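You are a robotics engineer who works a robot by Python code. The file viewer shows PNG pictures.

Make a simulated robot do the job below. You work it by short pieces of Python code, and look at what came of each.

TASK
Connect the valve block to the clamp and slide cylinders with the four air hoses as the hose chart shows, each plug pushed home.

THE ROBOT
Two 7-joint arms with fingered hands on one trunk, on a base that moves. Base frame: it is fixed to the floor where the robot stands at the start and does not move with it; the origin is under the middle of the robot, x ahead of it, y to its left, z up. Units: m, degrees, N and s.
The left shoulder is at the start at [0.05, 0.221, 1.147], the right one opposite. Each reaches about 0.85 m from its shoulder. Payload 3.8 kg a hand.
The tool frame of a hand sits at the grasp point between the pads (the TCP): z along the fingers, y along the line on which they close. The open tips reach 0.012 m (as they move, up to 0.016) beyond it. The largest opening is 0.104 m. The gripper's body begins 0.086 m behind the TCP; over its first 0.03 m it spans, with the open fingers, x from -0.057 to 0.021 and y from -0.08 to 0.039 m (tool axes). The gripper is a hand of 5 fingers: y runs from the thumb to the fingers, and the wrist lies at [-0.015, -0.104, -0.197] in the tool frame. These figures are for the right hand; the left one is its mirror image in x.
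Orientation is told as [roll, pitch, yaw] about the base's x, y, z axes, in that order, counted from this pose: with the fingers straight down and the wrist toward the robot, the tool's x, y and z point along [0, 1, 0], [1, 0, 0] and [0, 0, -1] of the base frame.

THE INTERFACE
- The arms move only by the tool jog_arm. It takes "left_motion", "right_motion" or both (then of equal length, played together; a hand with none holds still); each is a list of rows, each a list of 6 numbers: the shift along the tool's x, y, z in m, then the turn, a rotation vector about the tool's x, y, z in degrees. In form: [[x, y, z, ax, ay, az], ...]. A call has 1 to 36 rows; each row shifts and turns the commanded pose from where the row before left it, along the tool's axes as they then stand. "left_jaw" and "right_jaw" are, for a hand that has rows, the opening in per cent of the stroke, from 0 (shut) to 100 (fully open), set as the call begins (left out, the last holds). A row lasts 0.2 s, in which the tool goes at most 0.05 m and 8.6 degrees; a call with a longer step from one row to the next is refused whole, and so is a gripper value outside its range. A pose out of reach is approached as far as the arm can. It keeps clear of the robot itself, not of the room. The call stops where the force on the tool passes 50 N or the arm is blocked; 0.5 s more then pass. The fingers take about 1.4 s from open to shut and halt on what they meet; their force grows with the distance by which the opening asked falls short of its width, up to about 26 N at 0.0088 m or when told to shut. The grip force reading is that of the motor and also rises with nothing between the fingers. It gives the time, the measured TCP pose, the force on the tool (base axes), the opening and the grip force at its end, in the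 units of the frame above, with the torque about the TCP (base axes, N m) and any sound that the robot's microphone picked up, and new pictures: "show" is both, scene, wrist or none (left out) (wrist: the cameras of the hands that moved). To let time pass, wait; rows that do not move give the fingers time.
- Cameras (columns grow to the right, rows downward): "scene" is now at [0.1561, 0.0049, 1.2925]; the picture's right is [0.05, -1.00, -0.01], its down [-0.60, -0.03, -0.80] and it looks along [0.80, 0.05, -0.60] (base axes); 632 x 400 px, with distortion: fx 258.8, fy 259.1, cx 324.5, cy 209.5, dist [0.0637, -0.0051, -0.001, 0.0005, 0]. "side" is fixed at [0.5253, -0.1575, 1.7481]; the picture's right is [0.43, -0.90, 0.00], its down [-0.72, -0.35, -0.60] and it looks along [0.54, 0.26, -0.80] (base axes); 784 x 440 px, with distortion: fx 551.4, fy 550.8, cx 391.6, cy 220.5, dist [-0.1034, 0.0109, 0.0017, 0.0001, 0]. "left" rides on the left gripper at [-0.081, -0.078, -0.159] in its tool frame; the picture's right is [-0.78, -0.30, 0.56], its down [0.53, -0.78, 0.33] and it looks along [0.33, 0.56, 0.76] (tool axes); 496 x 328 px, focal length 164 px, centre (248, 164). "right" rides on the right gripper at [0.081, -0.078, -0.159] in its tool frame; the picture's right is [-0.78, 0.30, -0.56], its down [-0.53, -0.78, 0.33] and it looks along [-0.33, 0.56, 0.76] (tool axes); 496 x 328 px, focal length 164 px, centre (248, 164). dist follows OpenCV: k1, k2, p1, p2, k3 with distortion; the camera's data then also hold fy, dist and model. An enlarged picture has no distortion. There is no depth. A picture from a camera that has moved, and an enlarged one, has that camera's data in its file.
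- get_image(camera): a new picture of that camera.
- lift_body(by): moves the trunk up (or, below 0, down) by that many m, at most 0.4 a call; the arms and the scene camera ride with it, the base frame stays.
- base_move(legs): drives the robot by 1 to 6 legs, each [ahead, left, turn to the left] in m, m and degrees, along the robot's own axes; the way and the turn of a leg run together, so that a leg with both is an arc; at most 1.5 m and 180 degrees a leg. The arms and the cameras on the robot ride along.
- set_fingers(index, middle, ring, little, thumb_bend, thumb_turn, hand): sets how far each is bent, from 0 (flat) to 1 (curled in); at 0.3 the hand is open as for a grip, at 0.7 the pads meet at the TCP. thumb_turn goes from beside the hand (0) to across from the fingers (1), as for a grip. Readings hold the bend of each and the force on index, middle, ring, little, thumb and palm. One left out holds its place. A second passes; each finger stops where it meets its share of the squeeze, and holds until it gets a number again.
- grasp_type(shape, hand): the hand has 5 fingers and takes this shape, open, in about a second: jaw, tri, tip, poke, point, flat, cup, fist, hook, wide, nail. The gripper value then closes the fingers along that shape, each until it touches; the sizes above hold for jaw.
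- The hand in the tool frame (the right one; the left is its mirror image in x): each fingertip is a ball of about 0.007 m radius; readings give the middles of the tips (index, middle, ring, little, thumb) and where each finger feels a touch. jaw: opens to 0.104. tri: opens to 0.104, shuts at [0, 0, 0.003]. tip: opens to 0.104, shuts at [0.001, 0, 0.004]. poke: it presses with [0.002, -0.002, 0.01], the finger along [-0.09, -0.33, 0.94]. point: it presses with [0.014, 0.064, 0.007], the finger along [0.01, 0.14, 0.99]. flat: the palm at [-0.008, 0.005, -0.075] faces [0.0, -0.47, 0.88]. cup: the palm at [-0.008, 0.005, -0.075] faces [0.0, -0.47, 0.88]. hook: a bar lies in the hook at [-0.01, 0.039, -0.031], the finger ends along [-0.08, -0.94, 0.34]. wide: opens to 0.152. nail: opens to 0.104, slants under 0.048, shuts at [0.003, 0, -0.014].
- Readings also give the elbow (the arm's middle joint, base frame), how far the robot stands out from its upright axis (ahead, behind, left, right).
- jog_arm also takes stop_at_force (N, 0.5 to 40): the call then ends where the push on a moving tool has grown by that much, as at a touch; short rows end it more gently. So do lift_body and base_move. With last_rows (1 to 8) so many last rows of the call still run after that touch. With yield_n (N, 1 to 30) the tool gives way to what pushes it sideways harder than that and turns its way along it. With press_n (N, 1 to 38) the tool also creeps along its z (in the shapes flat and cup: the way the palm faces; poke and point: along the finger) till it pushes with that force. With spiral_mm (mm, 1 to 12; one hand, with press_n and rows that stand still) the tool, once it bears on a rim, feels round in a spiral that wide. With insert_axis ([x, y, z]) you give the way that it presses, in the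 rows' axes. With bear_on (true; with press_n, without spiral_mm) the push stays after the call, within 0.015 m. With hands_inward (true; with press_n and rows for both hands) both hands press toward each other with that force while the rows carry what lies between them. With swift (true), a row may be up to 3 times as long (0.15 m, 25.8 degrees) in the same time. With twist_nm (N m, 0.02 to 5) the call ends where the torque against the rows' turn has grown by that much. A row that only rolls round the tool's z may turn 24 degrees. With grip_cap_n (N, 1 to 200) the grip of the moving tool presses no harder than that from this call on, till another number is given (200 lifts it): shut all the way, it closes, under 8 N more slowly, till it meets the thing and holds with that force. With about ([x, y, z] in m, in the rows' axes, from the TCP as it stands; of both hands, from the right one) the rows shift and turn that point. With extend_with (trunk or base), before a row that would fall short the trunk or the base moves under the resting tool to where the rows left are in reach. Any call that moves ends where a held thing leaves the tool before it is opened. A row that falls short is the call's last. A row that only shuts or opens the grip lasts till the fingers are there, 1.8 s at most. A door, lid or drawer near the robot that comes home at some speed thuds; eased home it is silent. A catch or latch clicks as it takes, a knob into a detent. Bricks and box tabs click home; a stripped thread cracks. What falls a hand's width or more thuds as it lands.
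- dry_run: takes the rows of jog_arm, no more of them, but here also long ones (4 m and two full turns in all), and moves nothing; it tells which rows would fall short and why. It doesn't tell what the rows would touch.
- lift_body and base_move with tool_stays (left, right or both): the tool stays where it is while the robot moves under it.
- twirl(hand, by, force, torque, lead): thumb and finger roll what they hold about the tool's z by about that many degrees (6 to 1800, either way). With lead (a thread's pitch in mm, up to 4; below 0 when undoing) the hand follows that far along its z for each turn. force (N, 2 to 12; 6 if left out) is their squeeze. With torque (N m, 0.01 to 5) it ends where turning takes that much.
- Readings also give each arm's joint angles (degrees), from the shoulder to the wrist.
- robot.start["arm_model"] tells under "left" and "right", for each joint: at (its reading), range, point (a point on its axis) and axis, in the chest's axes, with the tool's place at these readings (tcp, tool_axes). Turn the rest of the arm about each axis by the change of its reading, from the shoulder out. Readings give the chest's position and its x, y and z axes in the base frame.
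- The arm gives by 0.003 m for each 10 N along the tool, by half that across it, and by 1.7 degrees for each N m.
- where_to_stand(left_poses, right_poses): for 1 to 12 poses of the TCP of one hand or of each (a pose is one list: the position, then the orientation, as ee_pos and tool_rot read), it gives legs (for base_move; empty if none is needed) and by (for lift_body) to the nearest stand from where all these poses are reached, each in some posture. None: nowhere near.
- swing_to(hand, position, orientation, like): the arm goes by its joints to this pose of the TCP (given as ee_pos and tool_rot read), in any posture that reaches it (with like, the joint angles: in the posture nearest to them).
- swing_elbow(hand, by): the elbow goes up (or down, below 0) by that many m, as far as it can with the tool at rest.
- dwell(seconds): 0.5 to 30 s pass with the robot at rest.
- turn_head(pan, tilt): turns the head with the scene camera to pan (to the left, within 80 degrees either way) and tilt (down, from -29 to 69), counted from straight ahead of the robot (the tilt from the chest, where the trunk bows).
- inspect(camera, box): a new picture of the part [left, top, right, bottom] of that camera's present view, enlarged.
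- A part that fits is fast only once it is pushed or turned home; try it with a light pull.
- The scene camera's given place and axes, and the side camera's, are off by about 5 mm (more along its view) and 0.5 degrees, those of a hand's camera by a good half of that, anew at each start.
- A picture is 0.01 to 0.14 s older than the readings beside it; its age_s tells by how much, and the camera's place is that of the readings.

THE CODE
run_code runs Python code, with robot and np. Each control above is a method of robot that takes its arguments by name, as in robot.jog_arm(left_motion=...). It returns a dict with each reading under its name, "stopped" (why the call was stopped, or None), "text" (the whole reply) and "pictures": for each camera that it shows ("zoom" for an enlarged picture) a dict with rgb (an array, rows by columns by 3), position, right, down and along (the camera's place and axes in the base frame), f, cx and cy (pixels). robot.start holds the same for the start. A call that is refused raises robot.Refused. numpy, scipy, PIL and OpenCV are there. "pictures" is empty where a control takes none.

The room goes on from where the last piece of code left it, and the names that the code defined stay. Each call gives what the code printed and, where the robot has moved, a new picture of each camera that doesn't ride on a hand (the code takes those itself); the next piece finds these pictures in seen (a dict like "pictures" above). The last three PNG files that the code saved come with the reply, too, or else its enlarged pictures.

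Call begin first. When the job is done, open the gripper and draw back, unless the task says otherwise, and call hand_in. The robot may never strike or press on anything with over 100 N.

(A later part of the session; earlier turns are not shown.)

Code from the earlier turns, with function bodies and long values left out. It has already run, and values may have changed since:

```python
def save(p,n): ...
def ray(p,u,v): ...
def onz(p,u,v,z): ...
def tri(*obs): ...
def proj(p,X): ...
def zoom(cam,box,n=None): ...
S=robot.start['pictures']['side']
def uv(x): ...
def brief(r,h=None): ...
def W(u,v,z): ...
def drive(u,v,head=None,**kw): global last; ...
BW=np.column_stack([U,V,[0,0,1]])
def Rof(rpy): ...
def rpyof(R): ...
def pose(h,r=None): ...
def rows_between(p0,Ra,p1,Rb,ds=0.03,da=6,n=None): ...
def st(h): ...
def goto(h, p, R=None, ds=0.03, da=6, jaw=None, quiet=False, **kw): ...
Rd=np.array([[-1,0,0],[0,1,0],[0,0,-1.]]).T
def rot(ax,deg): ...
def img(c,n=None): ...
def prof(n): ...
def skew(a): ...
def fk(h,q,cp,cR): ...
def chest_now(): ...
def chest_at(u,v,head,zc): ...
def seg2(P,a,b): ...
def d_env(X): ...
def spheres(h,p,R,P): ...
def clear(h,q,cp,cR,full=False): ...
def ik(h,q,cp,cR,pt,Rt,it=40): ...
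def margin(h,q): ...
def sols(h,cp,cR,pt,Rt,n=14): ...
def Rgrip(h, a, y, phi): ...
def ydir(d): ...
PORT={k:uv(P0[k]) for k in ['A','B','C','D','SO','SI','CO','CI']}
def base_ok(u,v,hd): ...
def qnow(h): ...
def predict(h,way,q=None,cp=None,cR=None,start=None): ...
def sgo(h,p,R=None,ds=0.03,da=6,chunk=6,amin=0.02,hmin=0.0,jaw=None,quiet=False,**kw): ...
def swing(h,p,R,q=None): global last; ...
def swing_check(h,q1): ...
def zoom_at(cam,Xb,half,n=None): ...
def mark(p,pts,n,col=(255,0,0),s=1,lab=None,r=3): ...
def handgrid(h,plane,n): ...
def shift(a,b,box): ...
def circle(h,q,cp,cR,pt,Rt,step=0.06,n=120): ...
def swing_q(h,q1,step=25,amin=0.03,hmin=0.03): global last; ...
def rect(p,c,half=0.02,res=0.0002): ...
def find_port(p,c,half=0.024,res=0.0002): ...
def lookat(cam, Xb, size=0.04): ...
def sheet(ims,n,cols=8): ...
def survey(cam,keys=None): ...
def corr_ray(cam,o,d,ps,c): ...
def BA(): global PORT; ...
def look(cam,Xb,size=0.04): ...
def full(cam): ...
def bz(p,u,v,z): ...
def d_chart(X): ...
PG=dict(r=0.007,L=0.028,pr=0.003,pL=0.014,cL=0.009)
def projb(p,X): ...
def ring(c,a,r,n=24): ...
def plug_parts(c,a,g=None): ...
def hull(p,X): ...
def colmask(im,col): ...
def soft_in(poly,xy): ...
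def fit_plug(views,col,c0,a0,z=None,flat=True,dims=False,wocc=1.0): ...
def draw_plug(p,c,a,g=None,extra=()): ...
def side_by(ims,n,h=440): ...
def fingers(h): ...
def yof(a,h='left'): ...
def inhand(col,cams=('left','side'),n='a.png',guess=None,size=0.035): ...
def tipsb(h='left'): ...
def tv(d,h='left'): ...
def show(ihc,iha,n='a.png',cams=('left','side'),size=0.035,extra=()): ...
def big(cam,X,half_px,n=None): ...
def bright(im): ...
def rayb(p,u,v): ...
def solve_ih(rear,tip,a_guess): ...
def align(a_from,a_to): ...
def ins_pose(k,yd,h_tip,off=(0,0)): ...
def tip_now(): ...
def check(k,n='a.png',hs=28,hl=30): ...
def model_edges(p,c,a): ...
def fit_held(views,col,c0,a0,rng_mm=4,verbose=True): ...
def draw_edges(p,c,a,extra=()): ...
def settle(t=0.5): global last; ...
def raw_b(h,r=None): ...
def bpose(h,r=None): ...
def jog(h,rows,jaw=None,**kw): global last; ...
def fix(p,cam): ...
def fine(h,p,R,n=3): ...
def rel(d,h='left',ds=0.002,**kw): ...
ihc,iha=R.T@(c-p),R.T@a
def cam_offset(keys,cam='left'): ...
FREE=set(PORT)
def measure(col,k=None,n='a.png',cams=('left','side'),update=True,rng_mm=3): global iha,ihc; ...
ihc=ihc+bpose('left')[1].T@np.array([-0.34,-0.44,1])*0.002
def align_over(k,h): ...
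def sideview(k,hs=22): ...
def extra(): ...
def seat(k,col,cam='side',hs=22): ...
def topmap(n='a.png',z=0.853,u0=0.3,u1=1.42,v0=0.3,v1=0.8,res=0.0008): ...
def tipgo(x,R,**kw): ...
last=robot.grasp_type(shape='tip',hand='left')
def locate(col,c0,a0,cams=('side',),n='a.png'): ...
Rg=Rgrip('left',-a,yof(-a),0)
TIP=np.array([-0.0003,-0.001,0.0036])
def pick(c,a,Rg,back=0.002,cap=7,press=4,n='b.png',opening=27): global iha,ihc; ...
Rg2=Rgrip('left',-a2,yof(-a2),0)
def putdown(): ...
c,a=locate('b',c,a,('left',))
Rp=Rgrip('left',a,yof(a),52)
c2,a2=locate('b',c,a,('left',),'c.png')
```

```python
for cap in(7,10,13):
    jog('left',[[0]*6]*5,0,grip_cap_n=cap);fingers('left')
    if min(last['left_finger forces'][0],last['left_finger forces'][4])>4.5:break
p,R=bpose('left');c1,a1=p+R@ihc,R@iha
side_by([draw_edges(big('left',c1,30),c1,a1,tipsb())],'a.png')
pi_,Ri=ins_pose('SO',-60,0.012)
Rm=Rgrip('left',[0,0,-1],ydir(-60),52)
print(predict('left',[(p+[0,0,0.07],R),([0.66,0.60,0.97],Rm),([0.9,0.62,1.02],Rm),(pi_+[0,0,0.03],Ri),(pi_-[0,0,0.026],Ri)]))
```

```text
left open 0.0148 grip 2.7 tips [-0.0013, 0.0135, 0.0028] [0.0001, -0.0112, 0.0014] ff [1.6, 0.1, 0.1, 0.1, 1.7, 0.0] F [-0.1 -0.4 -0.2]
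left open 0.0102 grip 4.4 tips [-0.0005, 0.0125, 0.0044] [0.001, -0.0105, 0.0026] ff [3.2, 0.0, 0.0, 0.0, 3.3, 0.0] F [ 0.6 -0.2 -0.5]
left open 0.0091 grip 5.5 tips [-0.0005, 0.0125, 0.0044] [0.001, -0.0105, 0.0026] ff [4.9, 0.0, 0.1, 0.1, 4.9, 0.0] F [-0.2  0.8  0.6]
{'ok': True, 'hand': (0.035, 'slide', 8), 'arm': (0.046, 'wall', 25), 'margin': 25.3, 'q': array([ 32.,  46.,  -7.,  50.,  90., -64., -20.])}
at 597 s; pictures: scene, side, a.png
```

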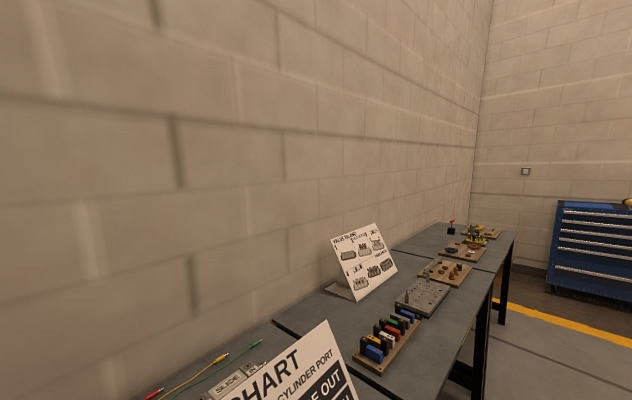

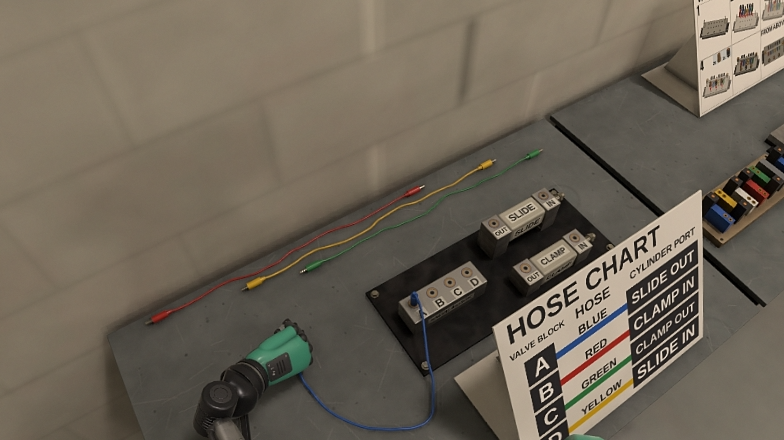

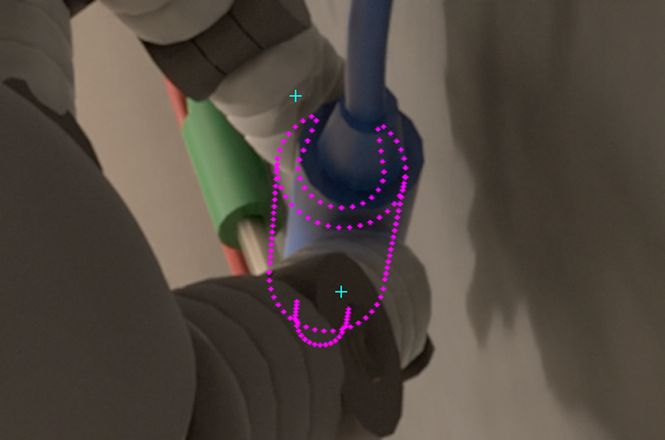

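```python
def midtips():
    t=last['left_fingertips'];return (np.array(t[0])+np.array(t[4]))/2
ihc[1]=midtips()[1];ihc[0]-=0.0008
sgo('left',p+[0,0,0.07],R,ds=0.012)
sgo('left',[0.66,0.60,0.97],Rm,ds=0.012,da=3);fingers('left');zoom('side',[200,150,640,420],'a.png')
sgo('left',[0.90,0.62,1.0],Rm,ds=0.012,da=3);fingers('left');zoom('side',[200,150,640,420],'b.png');
```

```text
left t 600.2 p [0.5983 0.5785 0.9406] x [0.17 0.59 0.79] y [ 0.96 -0.29  0.01] z [ 0.23  0.76 -0.61] F [ 0.8 -1.1  0.3] open 0.0084 g 5.4 elb [0.446 0.141 1.071] q [-35.8, 16.3, 69.7, 95.7, 94.7, -63.6, -132.9]
   err 0.001 0.1 [(0.093, 'table', 0), (0.152, 'table', 17)]
left t 611.6 p [0.6598 0.5997 0.9691] x [-0.4   0.68 -0.62] y [ 0.87  0.5  -0.  ] z [ 0.31 -0.54 -0.79] F [-0.3  0.2 -0.4] open 0.0099 g 5.6 elb [0.507 0.338 1.167] q [-17.5, 60.7, 43.9, 43.0, 106.1, -90.5, -45.6]
   err 0.0009 0.2 [(0.078, 'wall', 3), (0.066, 'wall', 25)]
left open 0.0099 grip 5.6 tips [-0.0012, 0.0114, 0.0042] [-0.001, -0.0112, 0.0019] ff [5.0, 0.0, 0.0, 0.0, 5.1, 0.0] F [-0.3  0.2 -0.4]
left t 618.6 p [0.8997 0.6208 1.0013] x [-0.39  0.68 -0.62] y [0.87 0.5  0.  ] z [ 0.31 -0.53 -0.79] F [ 0.8 -0.6  0. ] open 0.0098 g 6.4 elb [0.63  0.373 1.173] q [32.2, 56.8, 2.3, 39.8, 94.6, -78.3, -29.1]
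   err 0.0016 0.2 [(0.057, 'wall', 3), (0.045, 'wall', 25)]
left open 0.0098 grip 6.4 tips [-0.001, 0.0112, 0.0042] [0.0, -0.0107, 0.0027] ff [4.7, 0.0, 0.1, 0.0, 4.8, 0.0] F [ 0.8 -0.6  0. ]
at 619 s; pictures: scene, side, a.png, b.png
```

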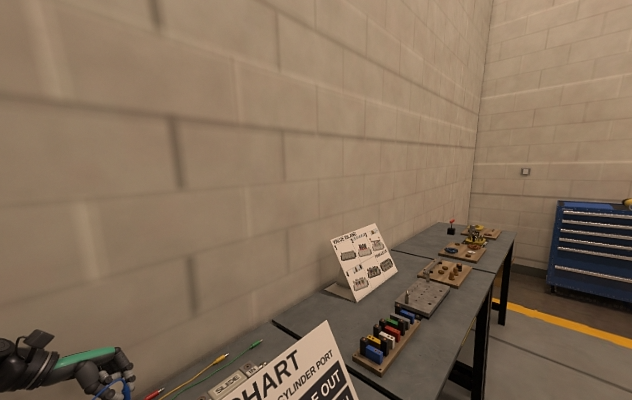

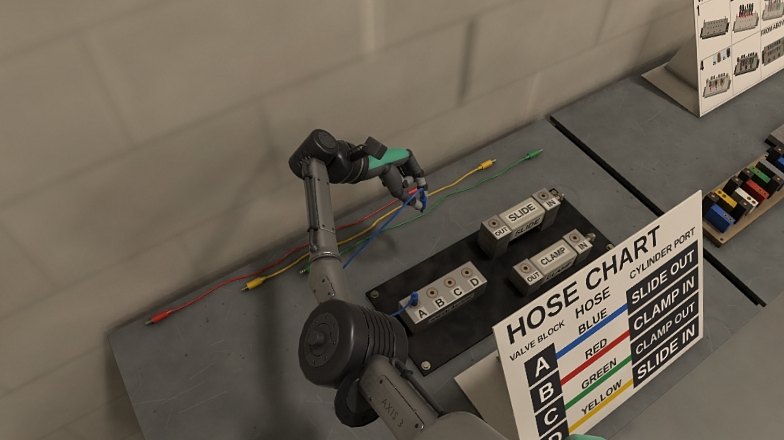

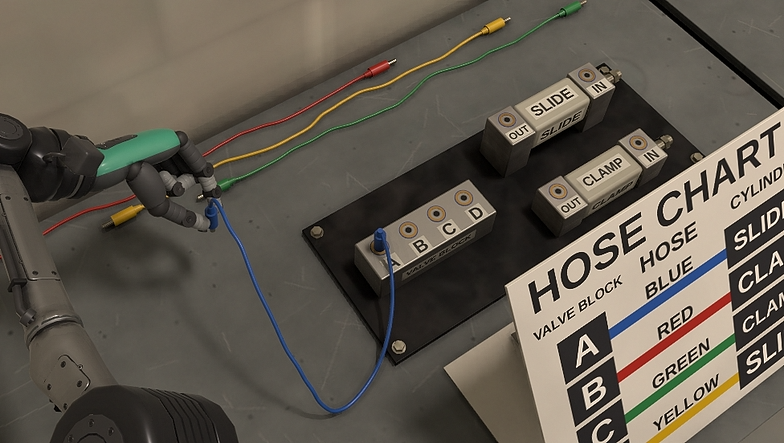

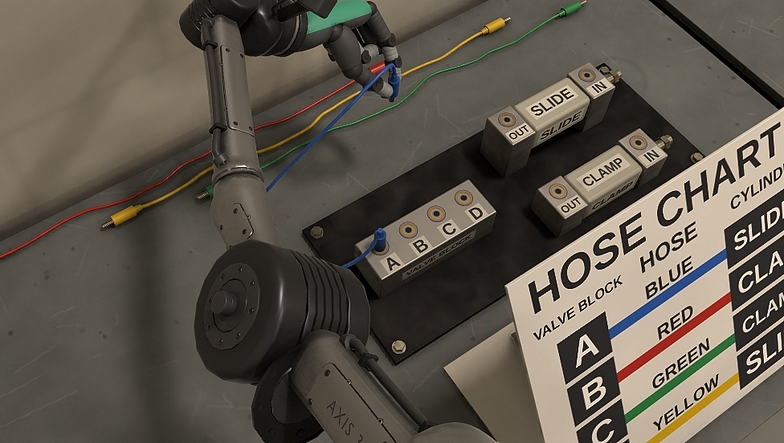

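```python
pi_,Ri=ins_pose('SO',-60,0.014)
sgo('left',pi_+[0,0,0.025],Ri,ds=0.012,da=3);fine('left',pi_,Ri);settle();fingers('left')
def cam_offset(keys,cam='left'):
    A=np.eye(3)/0.001**2;b=np.zeros(3);o_=[]
    for k in keys:
        z=look(cam,PORT[k],0.03)
        if z is None: continue
        X,mv,_=find_port(z,PORT[k],half=0.019,res=0.0001)
        o_.append((k,round(mv,2),((X-PORT[k])[:2]*1000).round(1).tolist()))
        if mv<0.72: continue
        o=BW.T@z['position'];d=X-o;dist=np.linalg.norm(d);d/=dist;M=np.eye(3)-np.outer(d,d)
        w=1/(0.00015**2+(0.003*np.linalg.norm(PORT[k]-bpose(cam)[0]))**2);A+=w*M;b+=w*M@(PORT[k]-X)
    dt=np.linalg.solve(A,b);print('  cam off',(dt*1000).round(1),o_);return dt
print('before',ihc,iha)
vs=measure('b','SO')
```

```text
left t 624.2 p [1.0136 0.5484 1.0014] x [-0.39  0.68 -0.62] y [0.87 0.5  0.  ] z [ 0.31 -0.53 -0.79] F [-0.2 -1.   0.6] open 0.0082 g 5.9 elb [0.646 0.36  1.141] q [29.5, 50.3, -3.5, 59.1, 89.4, -67.3, -11.0]
   err 0.002 0.5 [(0.085, 'slide', 9), (0.082, 'chart', 18)]
left open 0.0082 grip 6.4 tips [-0.0003, 0.0122, 0.0049] [-0.0003, -0.0111, 0.0033] ff [4.7, 0.0, 0.1, 0.1, 5.1, 0.1] F [-0.1  0.4 -0.2]
before [0.0003 0.001  0.0062] [ 0.6102 -0.0018  0.7923]
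  cam off [-0.8  1.   0.3] [('SO', 0.2, [3.2, 6.5]), ('CO', 0.87, [0.9, -0.9]), ('D', 0.84, [0.9, -1.0]), ('SI', 0.87, [0.3, -1.1])]
[(np.float64(3.14), [0.1, -2.8, -1.2, 0.9, -0.2]), (np.float64(3.18), [-0.0, -2.9, -1.2, 0.7, -0.4]), (np.float64(3.29), [0.3, -2.8, -0.6, 0.6, -0.6])]
in hand [-0.0009 -0.0003  0.0087] [0.6441 0.0139 0.7648] axis [-0.005  0.044 -0.999]
tip-port mm [-0.7 -0.6 13.4]
at 627 s; pictures: scene, side, a.png
```

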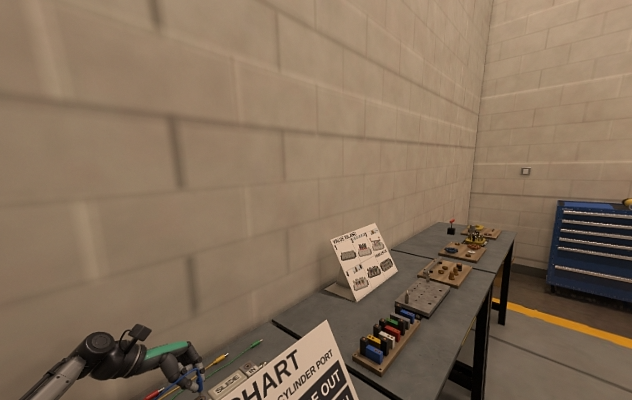

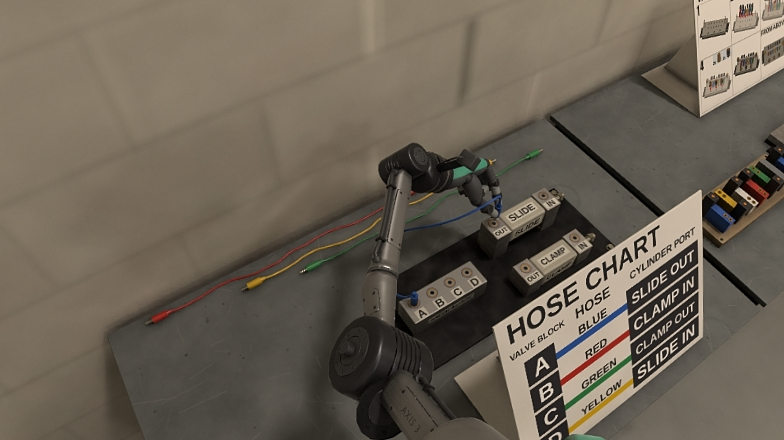

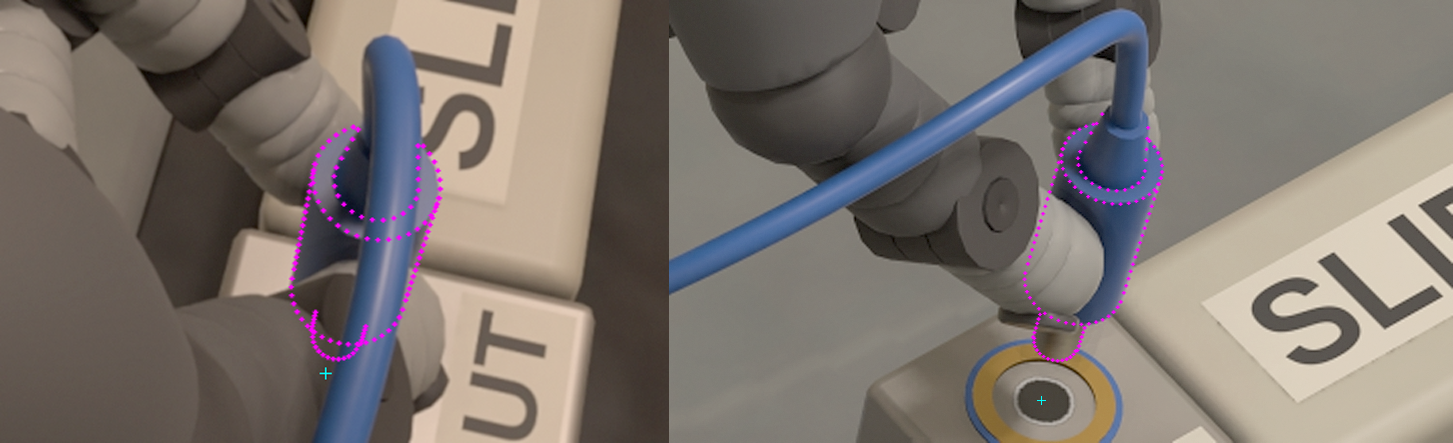

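```python
def upright(k,h):
    p,R=bpose('left');Rn=align(R@iha,np.array([0,0,-1.]))@R
    goto('left',PORT[k]+[0,0,h]-Rn@(ihc+iha*(PG['L']/2+PG['pL'])),Rn,ds=0.003,da=1,quiet=True)
upright('SO',0.007);align_over('SO',0.004);settle();ims=[sideview('SO')];print((tip_now()[0]-PORT['SO'])*1000)
align_over('SO',0.002);settle();ims.append(sideview('SO'));print((tip_now()[0]-PORT['SO'])*1000)
side_by([i[:,100:700] for i in ims],'a.png')
```

```text
[ 0.515  -0.1194  3.7149]
[-0.3122 -0.1669  1.6779]
at 633 s; pictures: scene, side, a.png
```

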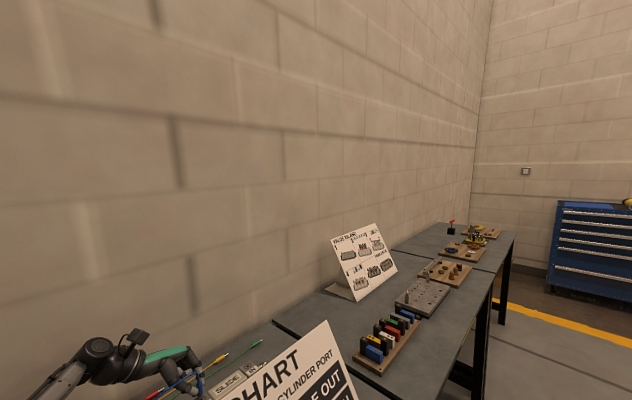

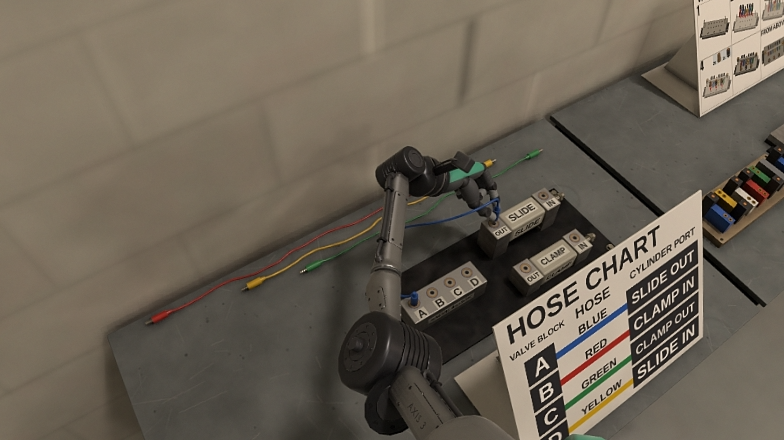

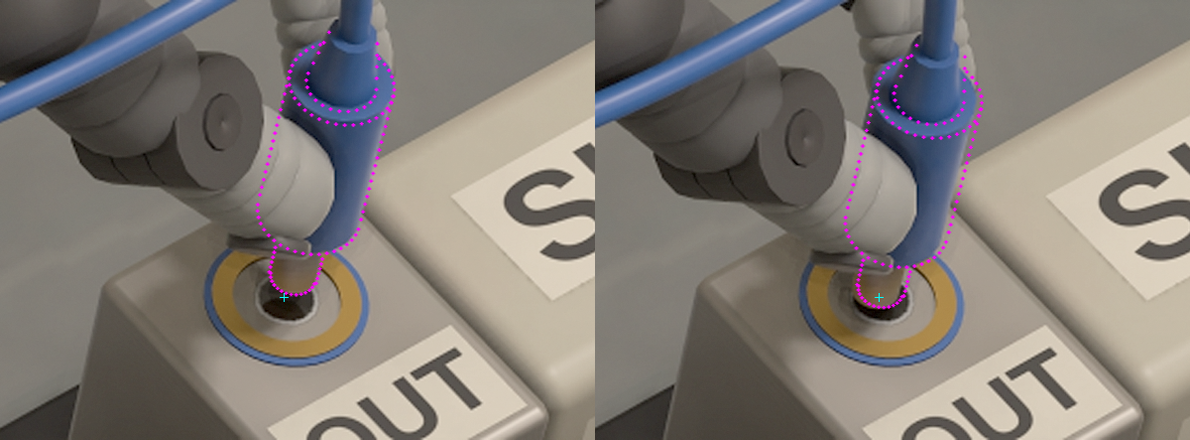

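```python
SR=BW.T@np.array(S['right']);print(SR)
rel(SR*0.0006)
ims=[]
for i in range(3):
    r=rel([0,0,-0.0035],ds=0.0009,stop_at_force=4);settle();fingers('left');print((tip_now()[0]-PORT['SO'])*1000);ims.append(sideview('SO'))
    if r['stopped'] or last['left_ft_force'][2]>3:break
side_by([i[:,150:650] for i in ims],'a.png')
```

```text
[ 0.8383 -0.5452  0.    ]
left open 0.0082 grip 6.4 tips [-0.0003, 0.0122, 0.0049] [-0.0003, -0.0111, 0.0033] ff [4.9, 0.0, 0.0, 0.1, 5.0, 0.1] F [-0.5 -0.1 -0.1]
[ 0.173  -0.5591 -2.0368]
left open 0.0079 grip 6.3 tips [-0.0019, 0.0108, 0.0041] [-0.0008, -0.0104, 0.0026] ff [12.3, 0.0, 0.0, 0.0, 12.1, 0.1] F [-0.4  0.1  2.5]
[ 0.34   -0.8442 -5.2652]
left open 0.0079 grip 13.3 tips [-0.0019, 0.0108, 0.0041] [-0.0004, -0.0104, 0.0035] ff [11.8, 0.0, 0.0, 0.0, 11.7, 0.1] F [-0.2 -0.1  3.7]
[ 0.3407 -0.739  -8.1497]
at 641 s; pictures: scene, side, a.png
```

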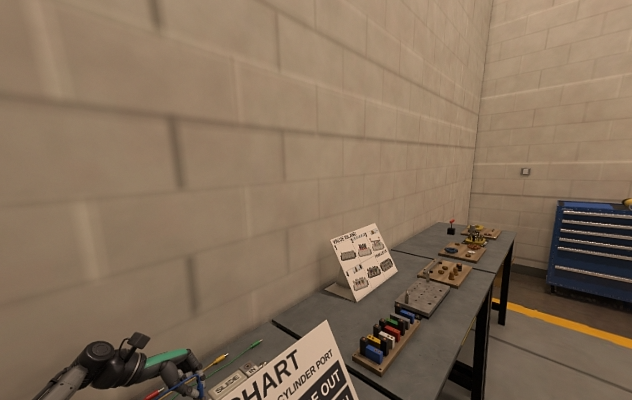

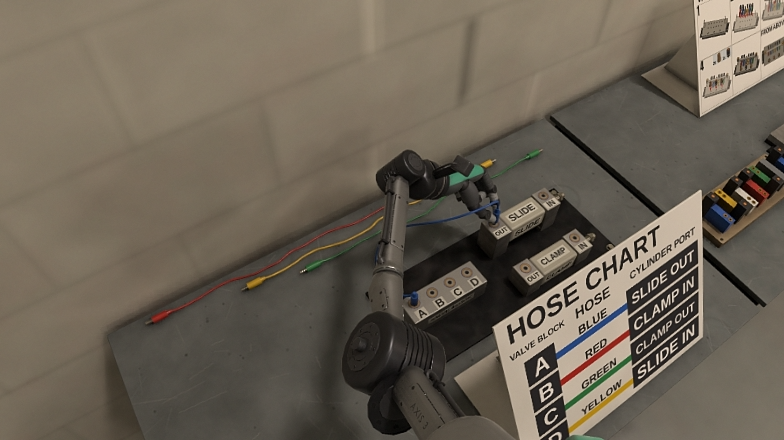

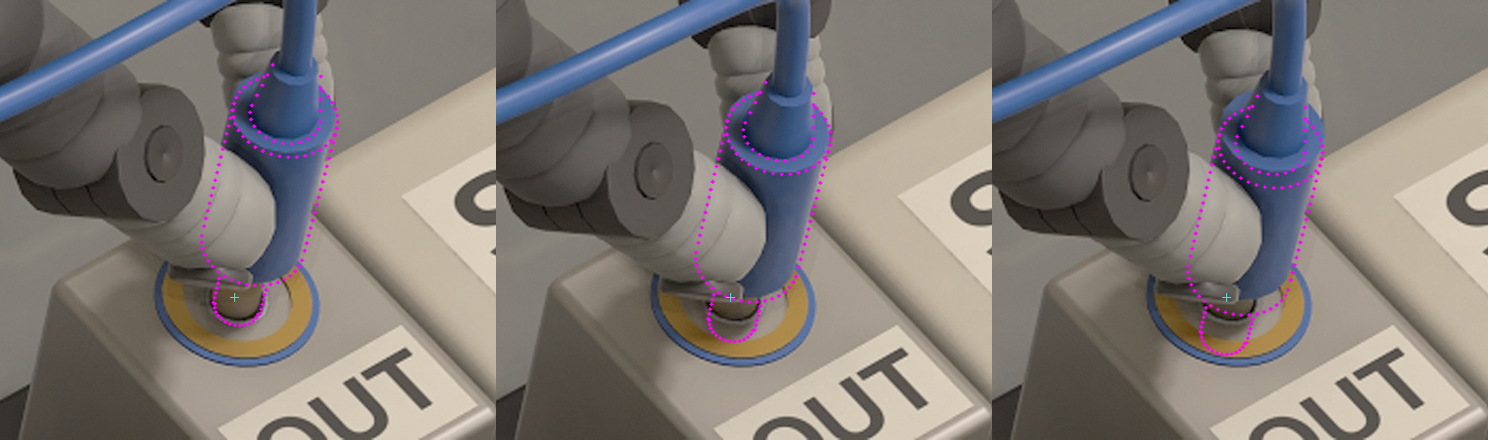

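```python
ims=[]
for i in range(3):
    r=rel([0,0,-0.003],ds=0.001,stop_at_force=5);settle();fingers('left');g,im=seat('SO','b');ims.append(im)
    if r['stopped'] or last['left_ft_force'][2]>8 or g<6:break
side_by([i[:,150:650] for i in ims],'a.png')
```

```text
left open 0.008 grip 13.0 tips [-0.0019, 0.0108, 0.0041] [-0.0004, -0.0104, 0.0035] ff [12.5, 0.0, 0.0, 0.1, 12.4, 0.0] F [ 0.1 -0.2  3.7]
seat SO gap mm 6.2 score 0.61
left open 0.008 grip 13.2 tips [-0.0019, 0.0108, 0.0041] [-0.0004, -0.0104, 0.0035] ff [12.8, 0.0, 0.0, 0.0, 12.8, 0.0] F [-1.3 -0.1  6. ]
seat SO gap mm 5.2 score 0.59
at 647 s; pictures: scene, side, a.png
```

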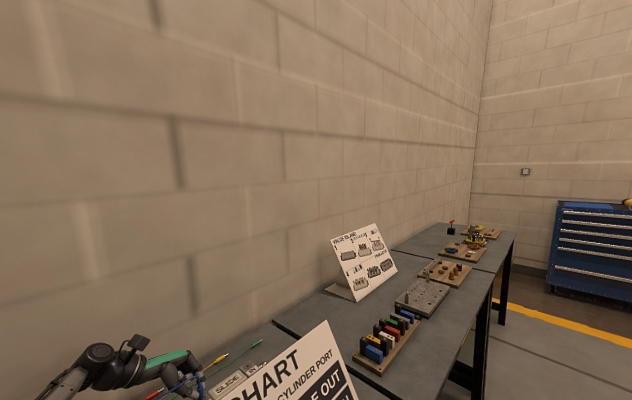

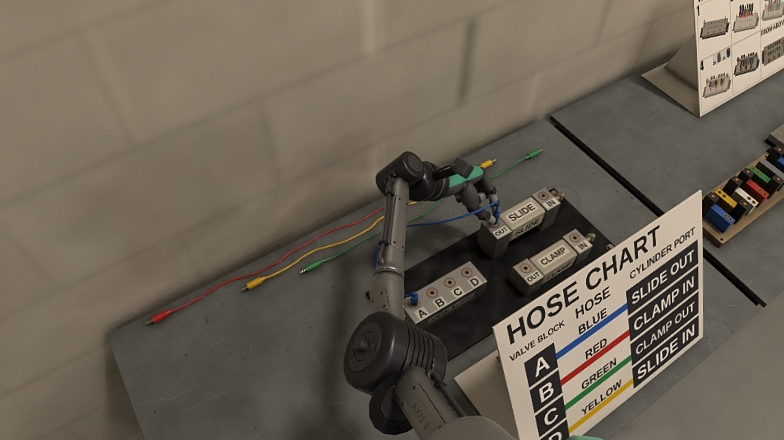

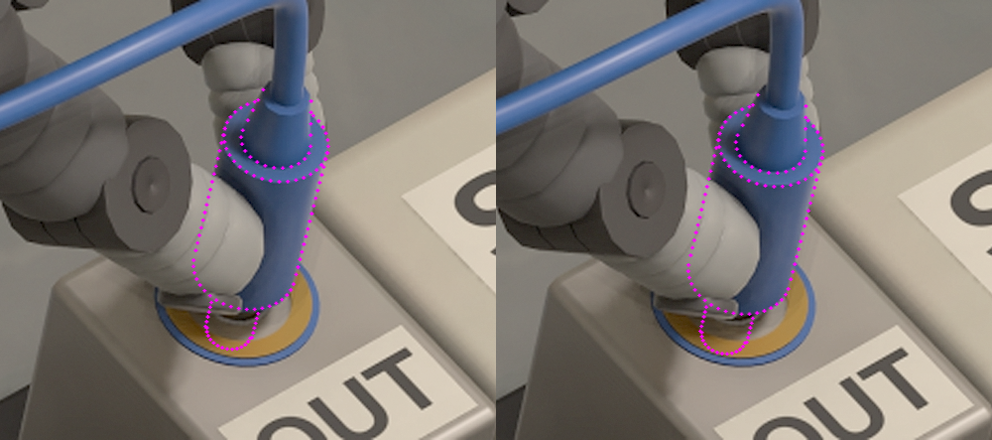

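```python
def fz(): return last['left_ft_force'][2]
def unload(lim=1.2):
    for i in range(8):
        settle()
        if abs(fz())<lim:break
        rel([0,0,float(np.clip(fz()*0.00045,-0.004,0.005))])
def regrip(k,gap,phi,yd,cap=18,up=0.004):
    Rn=Rgrip('left',[0,0,-1],ydir(yd),phi);inward=np.cross(Rn[:,1],[0,0,-1.]);inward*=-np.sign(inward@Rn[:,2])
    ctr=PORT[k]+[0,0,gap*1e-3+0.0008+PG['L']/2+up]-inward*0.0005
    tp=np.array([-0.0005,-0.0005,0.0036])
    sgo('left',ctr-Rn@tp,Rn,ds=0.004,da=2.5,quiet=True,hmin=-0.004);fine('left',ctr-Rn@tp,Rn,2)
    jog('left',[[0]*6]*3,0,grip_cap_n=cap);settle();fingers('left')
def push_home(k,col,phi,yd,fmax=18,tries=3,n='a.png',home=-0.9):
    ims=[]
    unload();jog('left',[[0]*6]*3,22);g,im=seat(k,col);ims.append(im)
    for t in range(tries):
        regrip(k,g,phi,yd)
        for i in range(9):
            r=rel([0,0,-0.003],ds=0.001,stop_at_force=12);extra();settle();print('  push',fz(),end='')
            if fz()>fmax-2 or min(tipsb()[0][2],tipsb()[1][2])<PORT[k][2]+0.009:break
        print();fingers('left')
        unload();jog('left',[[0]*6]*3,22);g0=g;g,im=seat(k,col);ims.append(im)
        if g<home and abs(g-g0)<0.5:break
    side_by([i[:,170:620] for i in ims],n)
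    return g
def pull_test(k,col,g,phi,yd):
    regrip(k,g,phi,yd,cap=10)
    for i in range(6):
        rel([0,0,0.0012],ds=0.001);settle();print('  pull',fz(),end='')
        if fz()<-3:break
    print();unload();jog('left',[[0]*6]*3,22);return seat(k,col)
g=push_home('SO','b',68,-65)
```

```text
seat SO gap mm 5.0 score 0.64
left open 0.0019 grip 17.7 tips [-0.0009, 0.0112, 0.0048] [0.0014, -0.0108, 0.0022] ff [19.5, 0.0, 0.0, 0.0, 18.0, 0.0] F [ 1.4 -0.2 -0.4]
  push 4.7  push 7.9  push 10.5  push 13.6EXTRA {'heard': 'snap'}
  push 12.0  push 15.2  push 19.7
left open 0.0021 grip 17.6 tips [-0.001, 0.0101, 0.005] [-0.0015, -0.0102, 0.0032] ff [21.6, 0.1, 0.0, 0.1, 22.7, 0.0] F [-1.  -0.1 19.7]
seat SO gap mm -0.2 score 0.6
left open 0.0075 grip 17.6 tips [-0.0014, 0.0107, 0.0039] [0.0, -0.0102, 0.004] ff [17.5, 0.1, 0.0, 0.0, 16.7, 0.1] F [0.8 0.2 0.3]
  push 3.5  push 8.3  push 10.6  push 15.7  push 18.6
left open 0.0075 grip 17.5 tips [-0.0014, 0.0107, 0.0039] [-0.0009, -0.0097, 0.003] ff [18.9, 0.0, 0.0, 0.0, 21.2, 0.1] F [-2.7  0.7 18.6]
seat SO gap mm 0.0 score 0.61
left open 0.0071 grip 17.8 tips [-0.0015, 0.0094, 0.0039] [0.0, -0.011, 0.0024] ff [18.1, 0.0, 0.0, 0.0, 15.6, 0.0] F [2.7 0.4 0.5]
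  push 3.1  push 8.9  push 11.2  push 14.7  push 18.4
left open 0.0076 grip 18.1 tips [-0.0015, 0.0094, 0.0039] [-0.0013, -0.0108, 0.0023] ff [20.3, 0.0, 0.1, 0.0, 21.1, 0.0] F [-0.8 -0.2 18.4]
seat SO gap mm -0.4 score 0.56
at 722 s; pictures: scene, side, a.png
```

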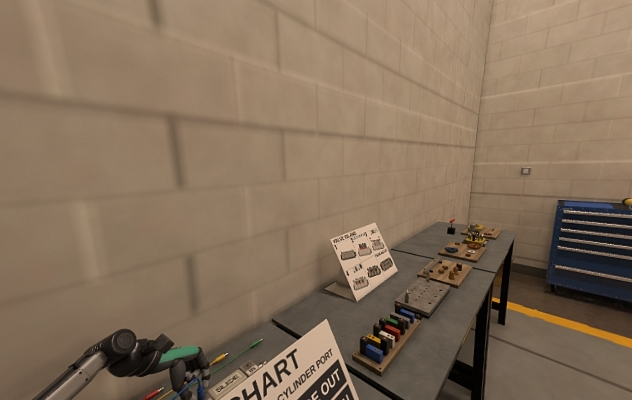

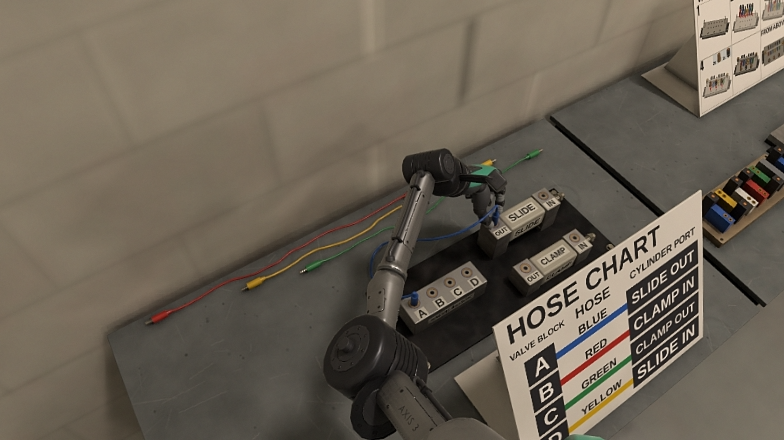

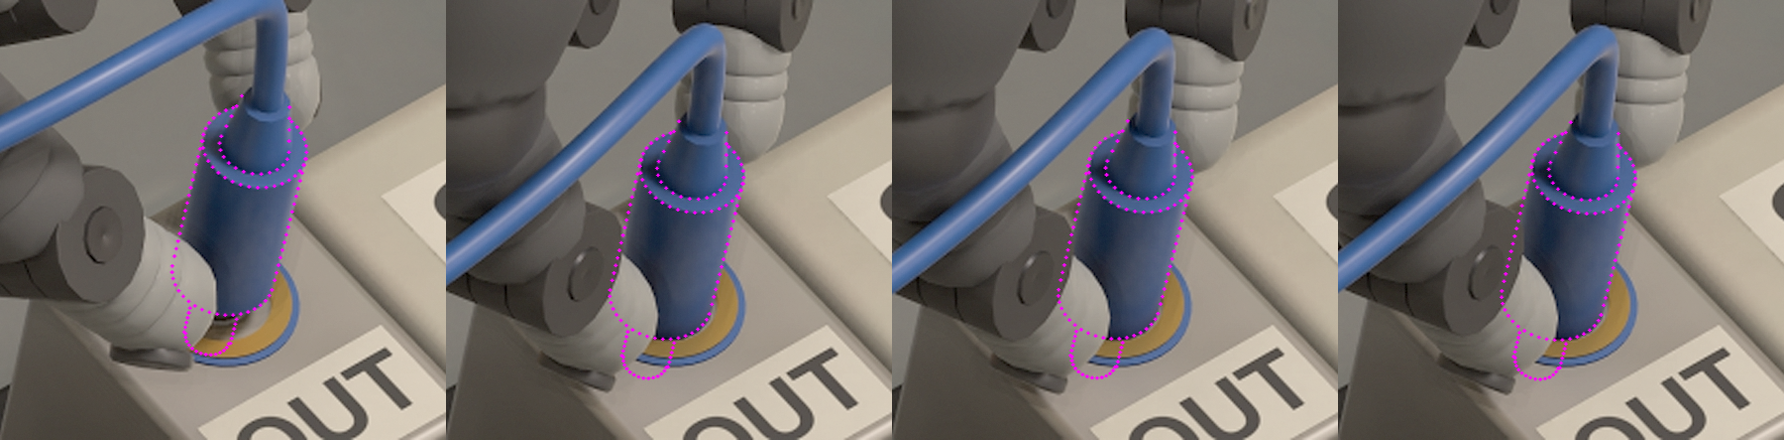

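```python
g,im=pull_test('SO','b',g,68,-65)
c0=PORT['SO']+[0,0,PG['L']/2];vs=[big('left',c0,30),big('side',c0,24)]
c1,a1=fit_held(vs,'b',c0,np.array([0,0,-1.]),1.5);print((c1-c0)*1000,a1)
side_by([draw_edges(v,c1,a1) for v in vs],'a.png')
FREE.discard('SO')
rel([-0.01,0.02,0.07],ds=0.006);st('left')
sgo('left',[0.80,0.57,1.08],rot('z',-50)@Rd)
sgo('left',[0.50,0.5,1.04],rot('z',-10)@Rd)
topmap('b.png')
```

```text
left open 0.0061 grip 10.3 tips [-0.0014, 0.012, 0.0035] [0.0006, -0.0112, 0.0029] ff [10.3, 0.1, 0.0, 0.0, 10.0, 0.0] F [ 1.1  1.  -0.1]
  pull -0.4  pull -1.8  pull -5.9
seat SO gap mm 0.0 score 0.59
[(np.float64(3.74), [1.6, 0.1, 0.7, -1.1, 0.4]), (np.float64(3.74), [1.6, 0.1, 0.7, -1.1, 0.4]), (np.float64(3.74), [1.6, 0.1, 0.7, -1.1, 0.4])]
[1.6026 0.1005 0.7063] [ 0.0201 -0.0571 -0.9982]
left t 741.5 p [1.0073 0.5681 1.0184] x [-0.38  0.84 -0.38] y [0.91 0.42 0.  ] z [ 0.16 -0.34 -0.93] F [-0.2 -0.2 -0.4] open 0.0224 g 0.1 elb [0.646 0.371 1.16 ] q [34.0, 54.3, -9.2, 63.6, 80.5, -68.7, -13.0]
left t 744.1 p [0.799  0.5703 1.0814] x [-0.64  0.76 -0.  ] y [0.76 0.64 0.01] z [ 0.01  0.   -1.  ] F [-0.4  0.3 -1. ] open 0.0224 g 0.0 elb [0.477 0.312 1.158] q [-28.4, 54.9, 52.4, 108.3, 62.5, -76.5, 3.5]
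   err 0.0017 0.4 [(0.137, 'chart', 0), (0.186, 'chart', 22)]
left t 747.6 p [0.4997 0.4978 1.0404] x [-0.98  0.18 -0.  ] y [ 0.18  0.98 -0.  ] z [ 0. -0. -1.] F [ 0.6 -0.7  0.1] open 0.0224 g 0.0 elb [0.421 0.102 1.098] q [-44.5, 12.2, 86.8, 124.5, 53.4, -81.4, 3.2]
   err 0.0022 0.3 [(0.216, 'table', 10), (0.18, 'table', 17)]
at 748 s; pictures: scene, side, a.png, b.png
```

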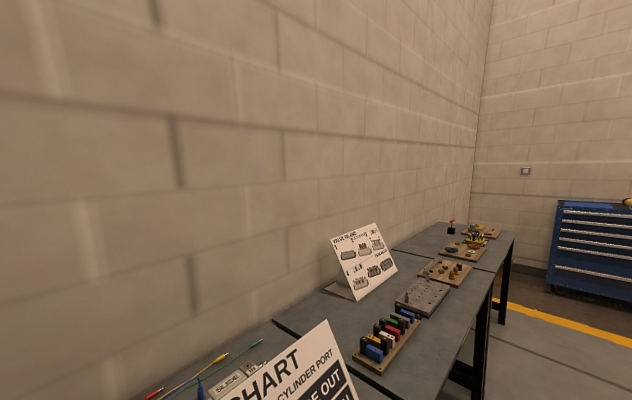

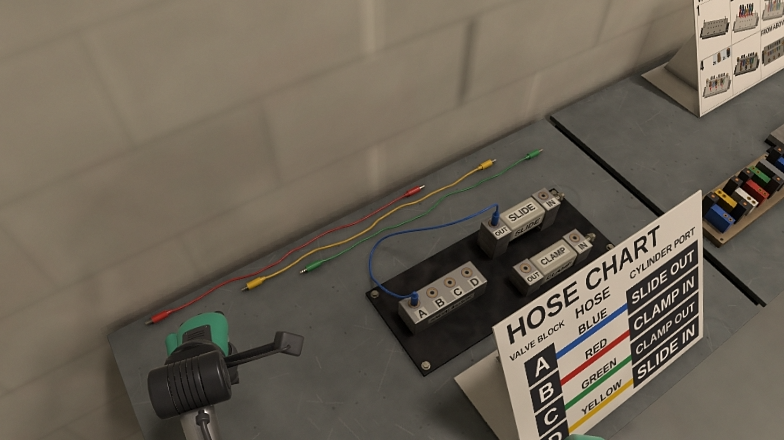

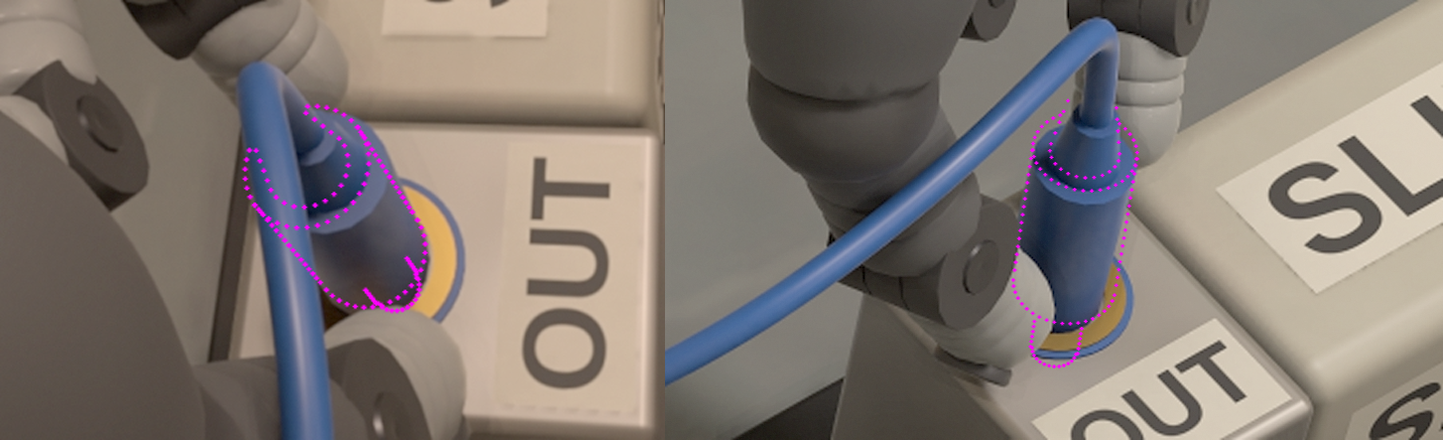

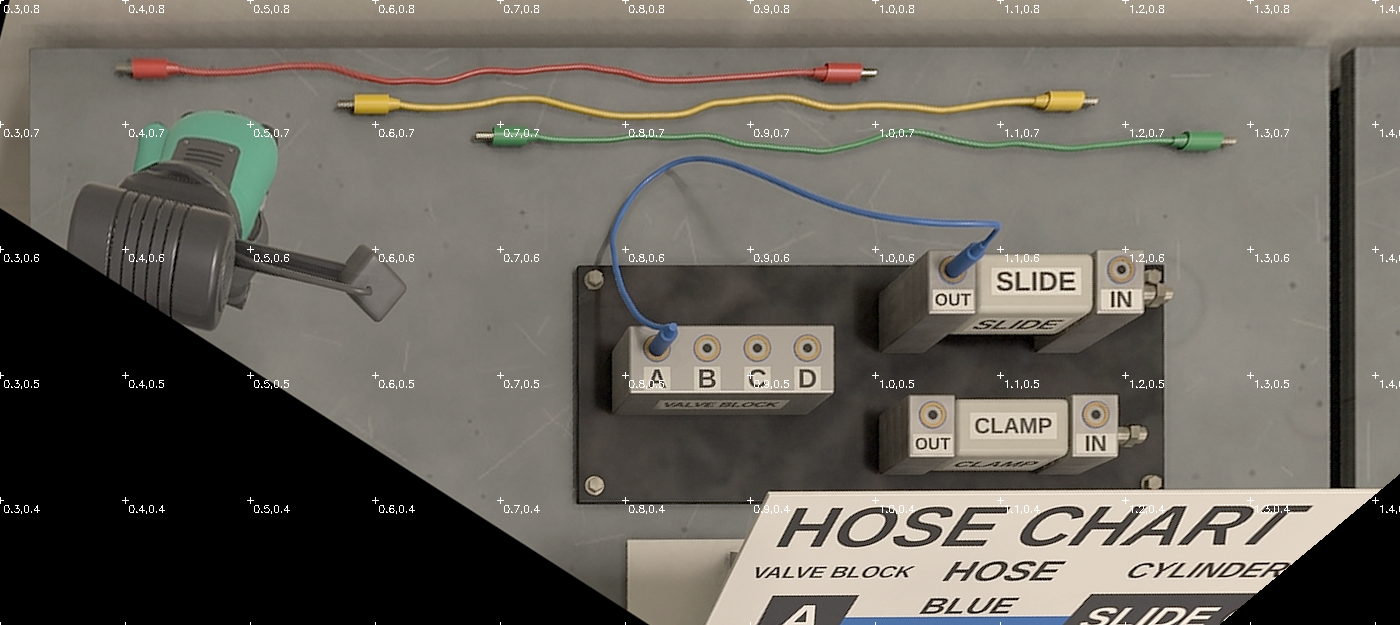

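```python
sgo('left',[0.66,0.66,0.93],Rd)
c,a=locate('g',[0.708,0.69],[-1,0,0],('left',))
Rg=Rgrip('left',a,yof(a),0)
pick(c,a,Rg,back=0,opening=20)
```

```text
left t 752.7 p [0.6595 0.6622 0.9297] x [-1.   -0.01  0.01] y [-0.01  1.    0.  ] z [-0.01  0.   -1.  ] F [0.  0.1 0.4] open 0.0224 g 0.1 elb [0.508 0.263 1.081] q [-17.5, 37.5, 47.3, 90.5, 21.6, -69.8, 29.9]
   err 0.0022 0.6 [(0.074, 'wall', 1), (0.144, 'wall', 26)]
plug [0.7072 0.6907 0.856 ] [-1.      0.0062  0.    ]
left open 0.0204 grip 0.1 tips [0.0, 0.0181, 0.0036] [-0.0004, -0.0184, 0.0031] ff [3.1, 0.0, 0.1, 0.0, 0.0, 0.0] F [-0.3 -0.2  2.9]
(array([0.7076, 0.7103, 0.8597]), array([0.708 , 0.6738, 0.8602]))
left open 0.0082 grip 7.0 tips [-0.001, 0.0097, 0.0041] [-0.0002, -0.0128, 0.0041] ff [10.1, 0.0, 0.0, 0.1, 6.3, 0.0] F [-0.   0.2  2.7]
left open 0.0082 grip 6.4 tips [-0.001, 0.0097, 0.0041] [-0.0002, -0.0128, 0.0041] ff [6.3, 0.0, 0.0, 0.1, 6.1, 0.0] F [ 0.1 -0.1  0.1]
in hand [ 0.0002 -0.0016  0.0073] [1.     0.0044 0.    ]
at 765 s; pictures: scene, side, a.png, b.png
```

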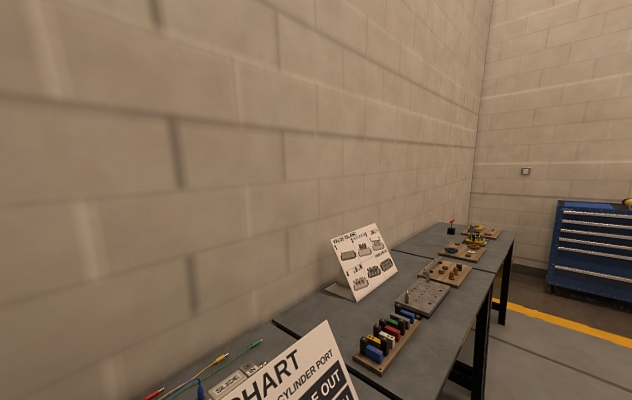

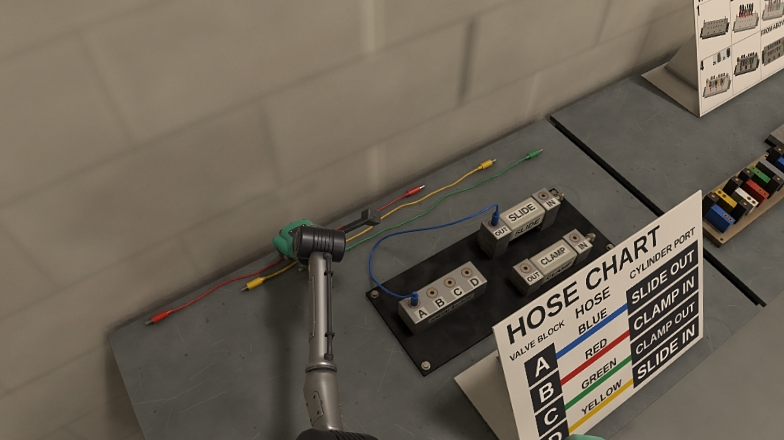

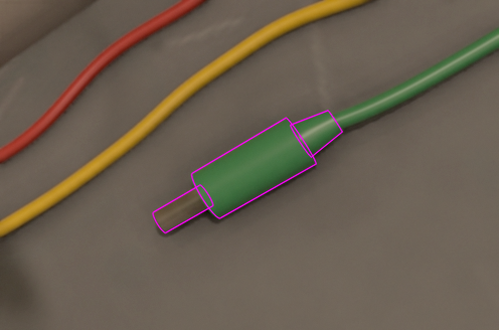

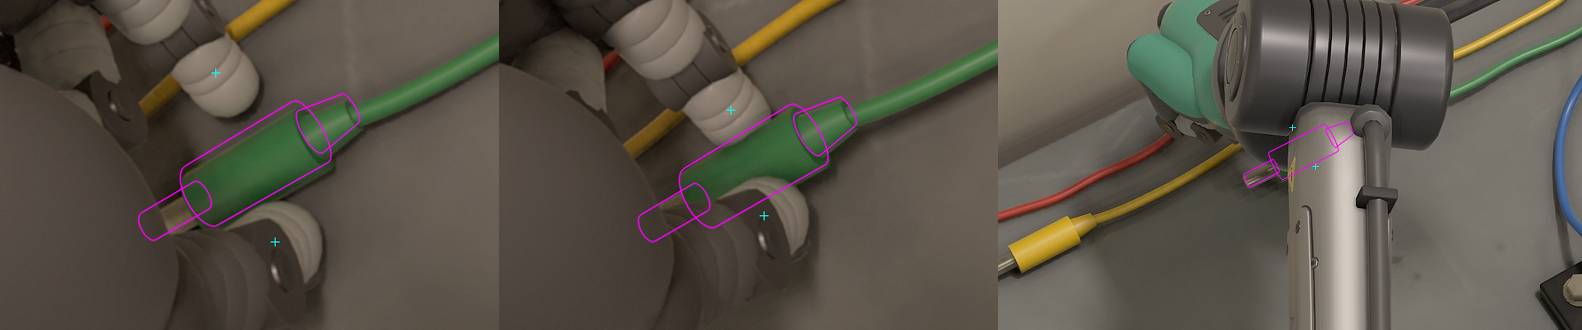

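```python
sgo('left',[0.55,0.67,0.89],Rd,ds=0.012)
sgo('left',[0.42,0.66,0.93],Rd,ds=0.012);fingers('left')
Rt=rot('u',15)@rot('v',15)@Rd
print(predict('left',[([0.40,0.66,1.13],Rt)]))
sgo('left',[0.40,0.66,1.13],Rt,ds=0.012,da=3);fingers('left')
```

```text
left t 771.3 p [0.5498 0.6712 0.89  ] x [-1.  0. -0.] y [0. 1. 0.] z [ 0.  0. -1.] F [-0.4  0.5  0.5] open 0.0071 g 6.7 elb [0.476 0.242 1.091] q [-26.4, 36.0, 57.3, 79.8, 32.7, -57.2, 16.2]
   err 0.0012 0.1 [(0.065, 'table', 10), (0.136, 'wall', 26)]
left t 774.7 p [0.42   0.6605 0.9291] x [-1.  0.  0.] y [ 0.  1. -0.] z [-0. -0. -1.] F [0.3 0.2 0.4] open 0.0078 g 7.3 elb [0.435 0.228 1.121] q [-37.8, 36.4, 74.3, 73.6, 48.3, -58.1, -2.0]
   err 0.001 0.3 [(0.077, 'wall', 1), (0.146, 'wall', 26)]
left open 0.0078 grip 7.3 tips [-0.001, 0.0097, 0.0041] [0.0003, -0.0124, 0.0022] ff [6.9, 0.0, 0.0, 0.1, 6.6, 0.0] F [0.3 0.2 0.4]
{'ok': True, 'hand': (0.079, 'wall', 1), 'arm': (0.15, 'wall', 26), 'margin': 17.4, 'q': array([-49.,  36.,  91.,  99.,  37., -68.,   7.])}
left t 779.5 p [0.4001 0.6592 1.1303] x [-0.97 -0.07  0.25] y [-0.    0.97  0.26] z [-0.26  0.25 -0.93] F [ 0.4 -0.6 -1.2] open 0.0087 g 6.8 elb [0.402 0.213 1.152] q [-48.0, 36.1, 90.8, 98.8, 36.0, -68.9, 6.8]
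   err 0.0009 0.3 [(0.088, 'wall', 10), (0.184, 'wall', 26)]
left open 0.0087 grip 6.8 tips [-0.001, 0.0097, 0.0041] [0.0003, -0.0124, 0.0022] ff [7.0, 0.0, 0.1, 0.0, 6.7, 0.0] F [ 0.4 -0.6 -1.2]
at 780 s; pictures: scene, side
```

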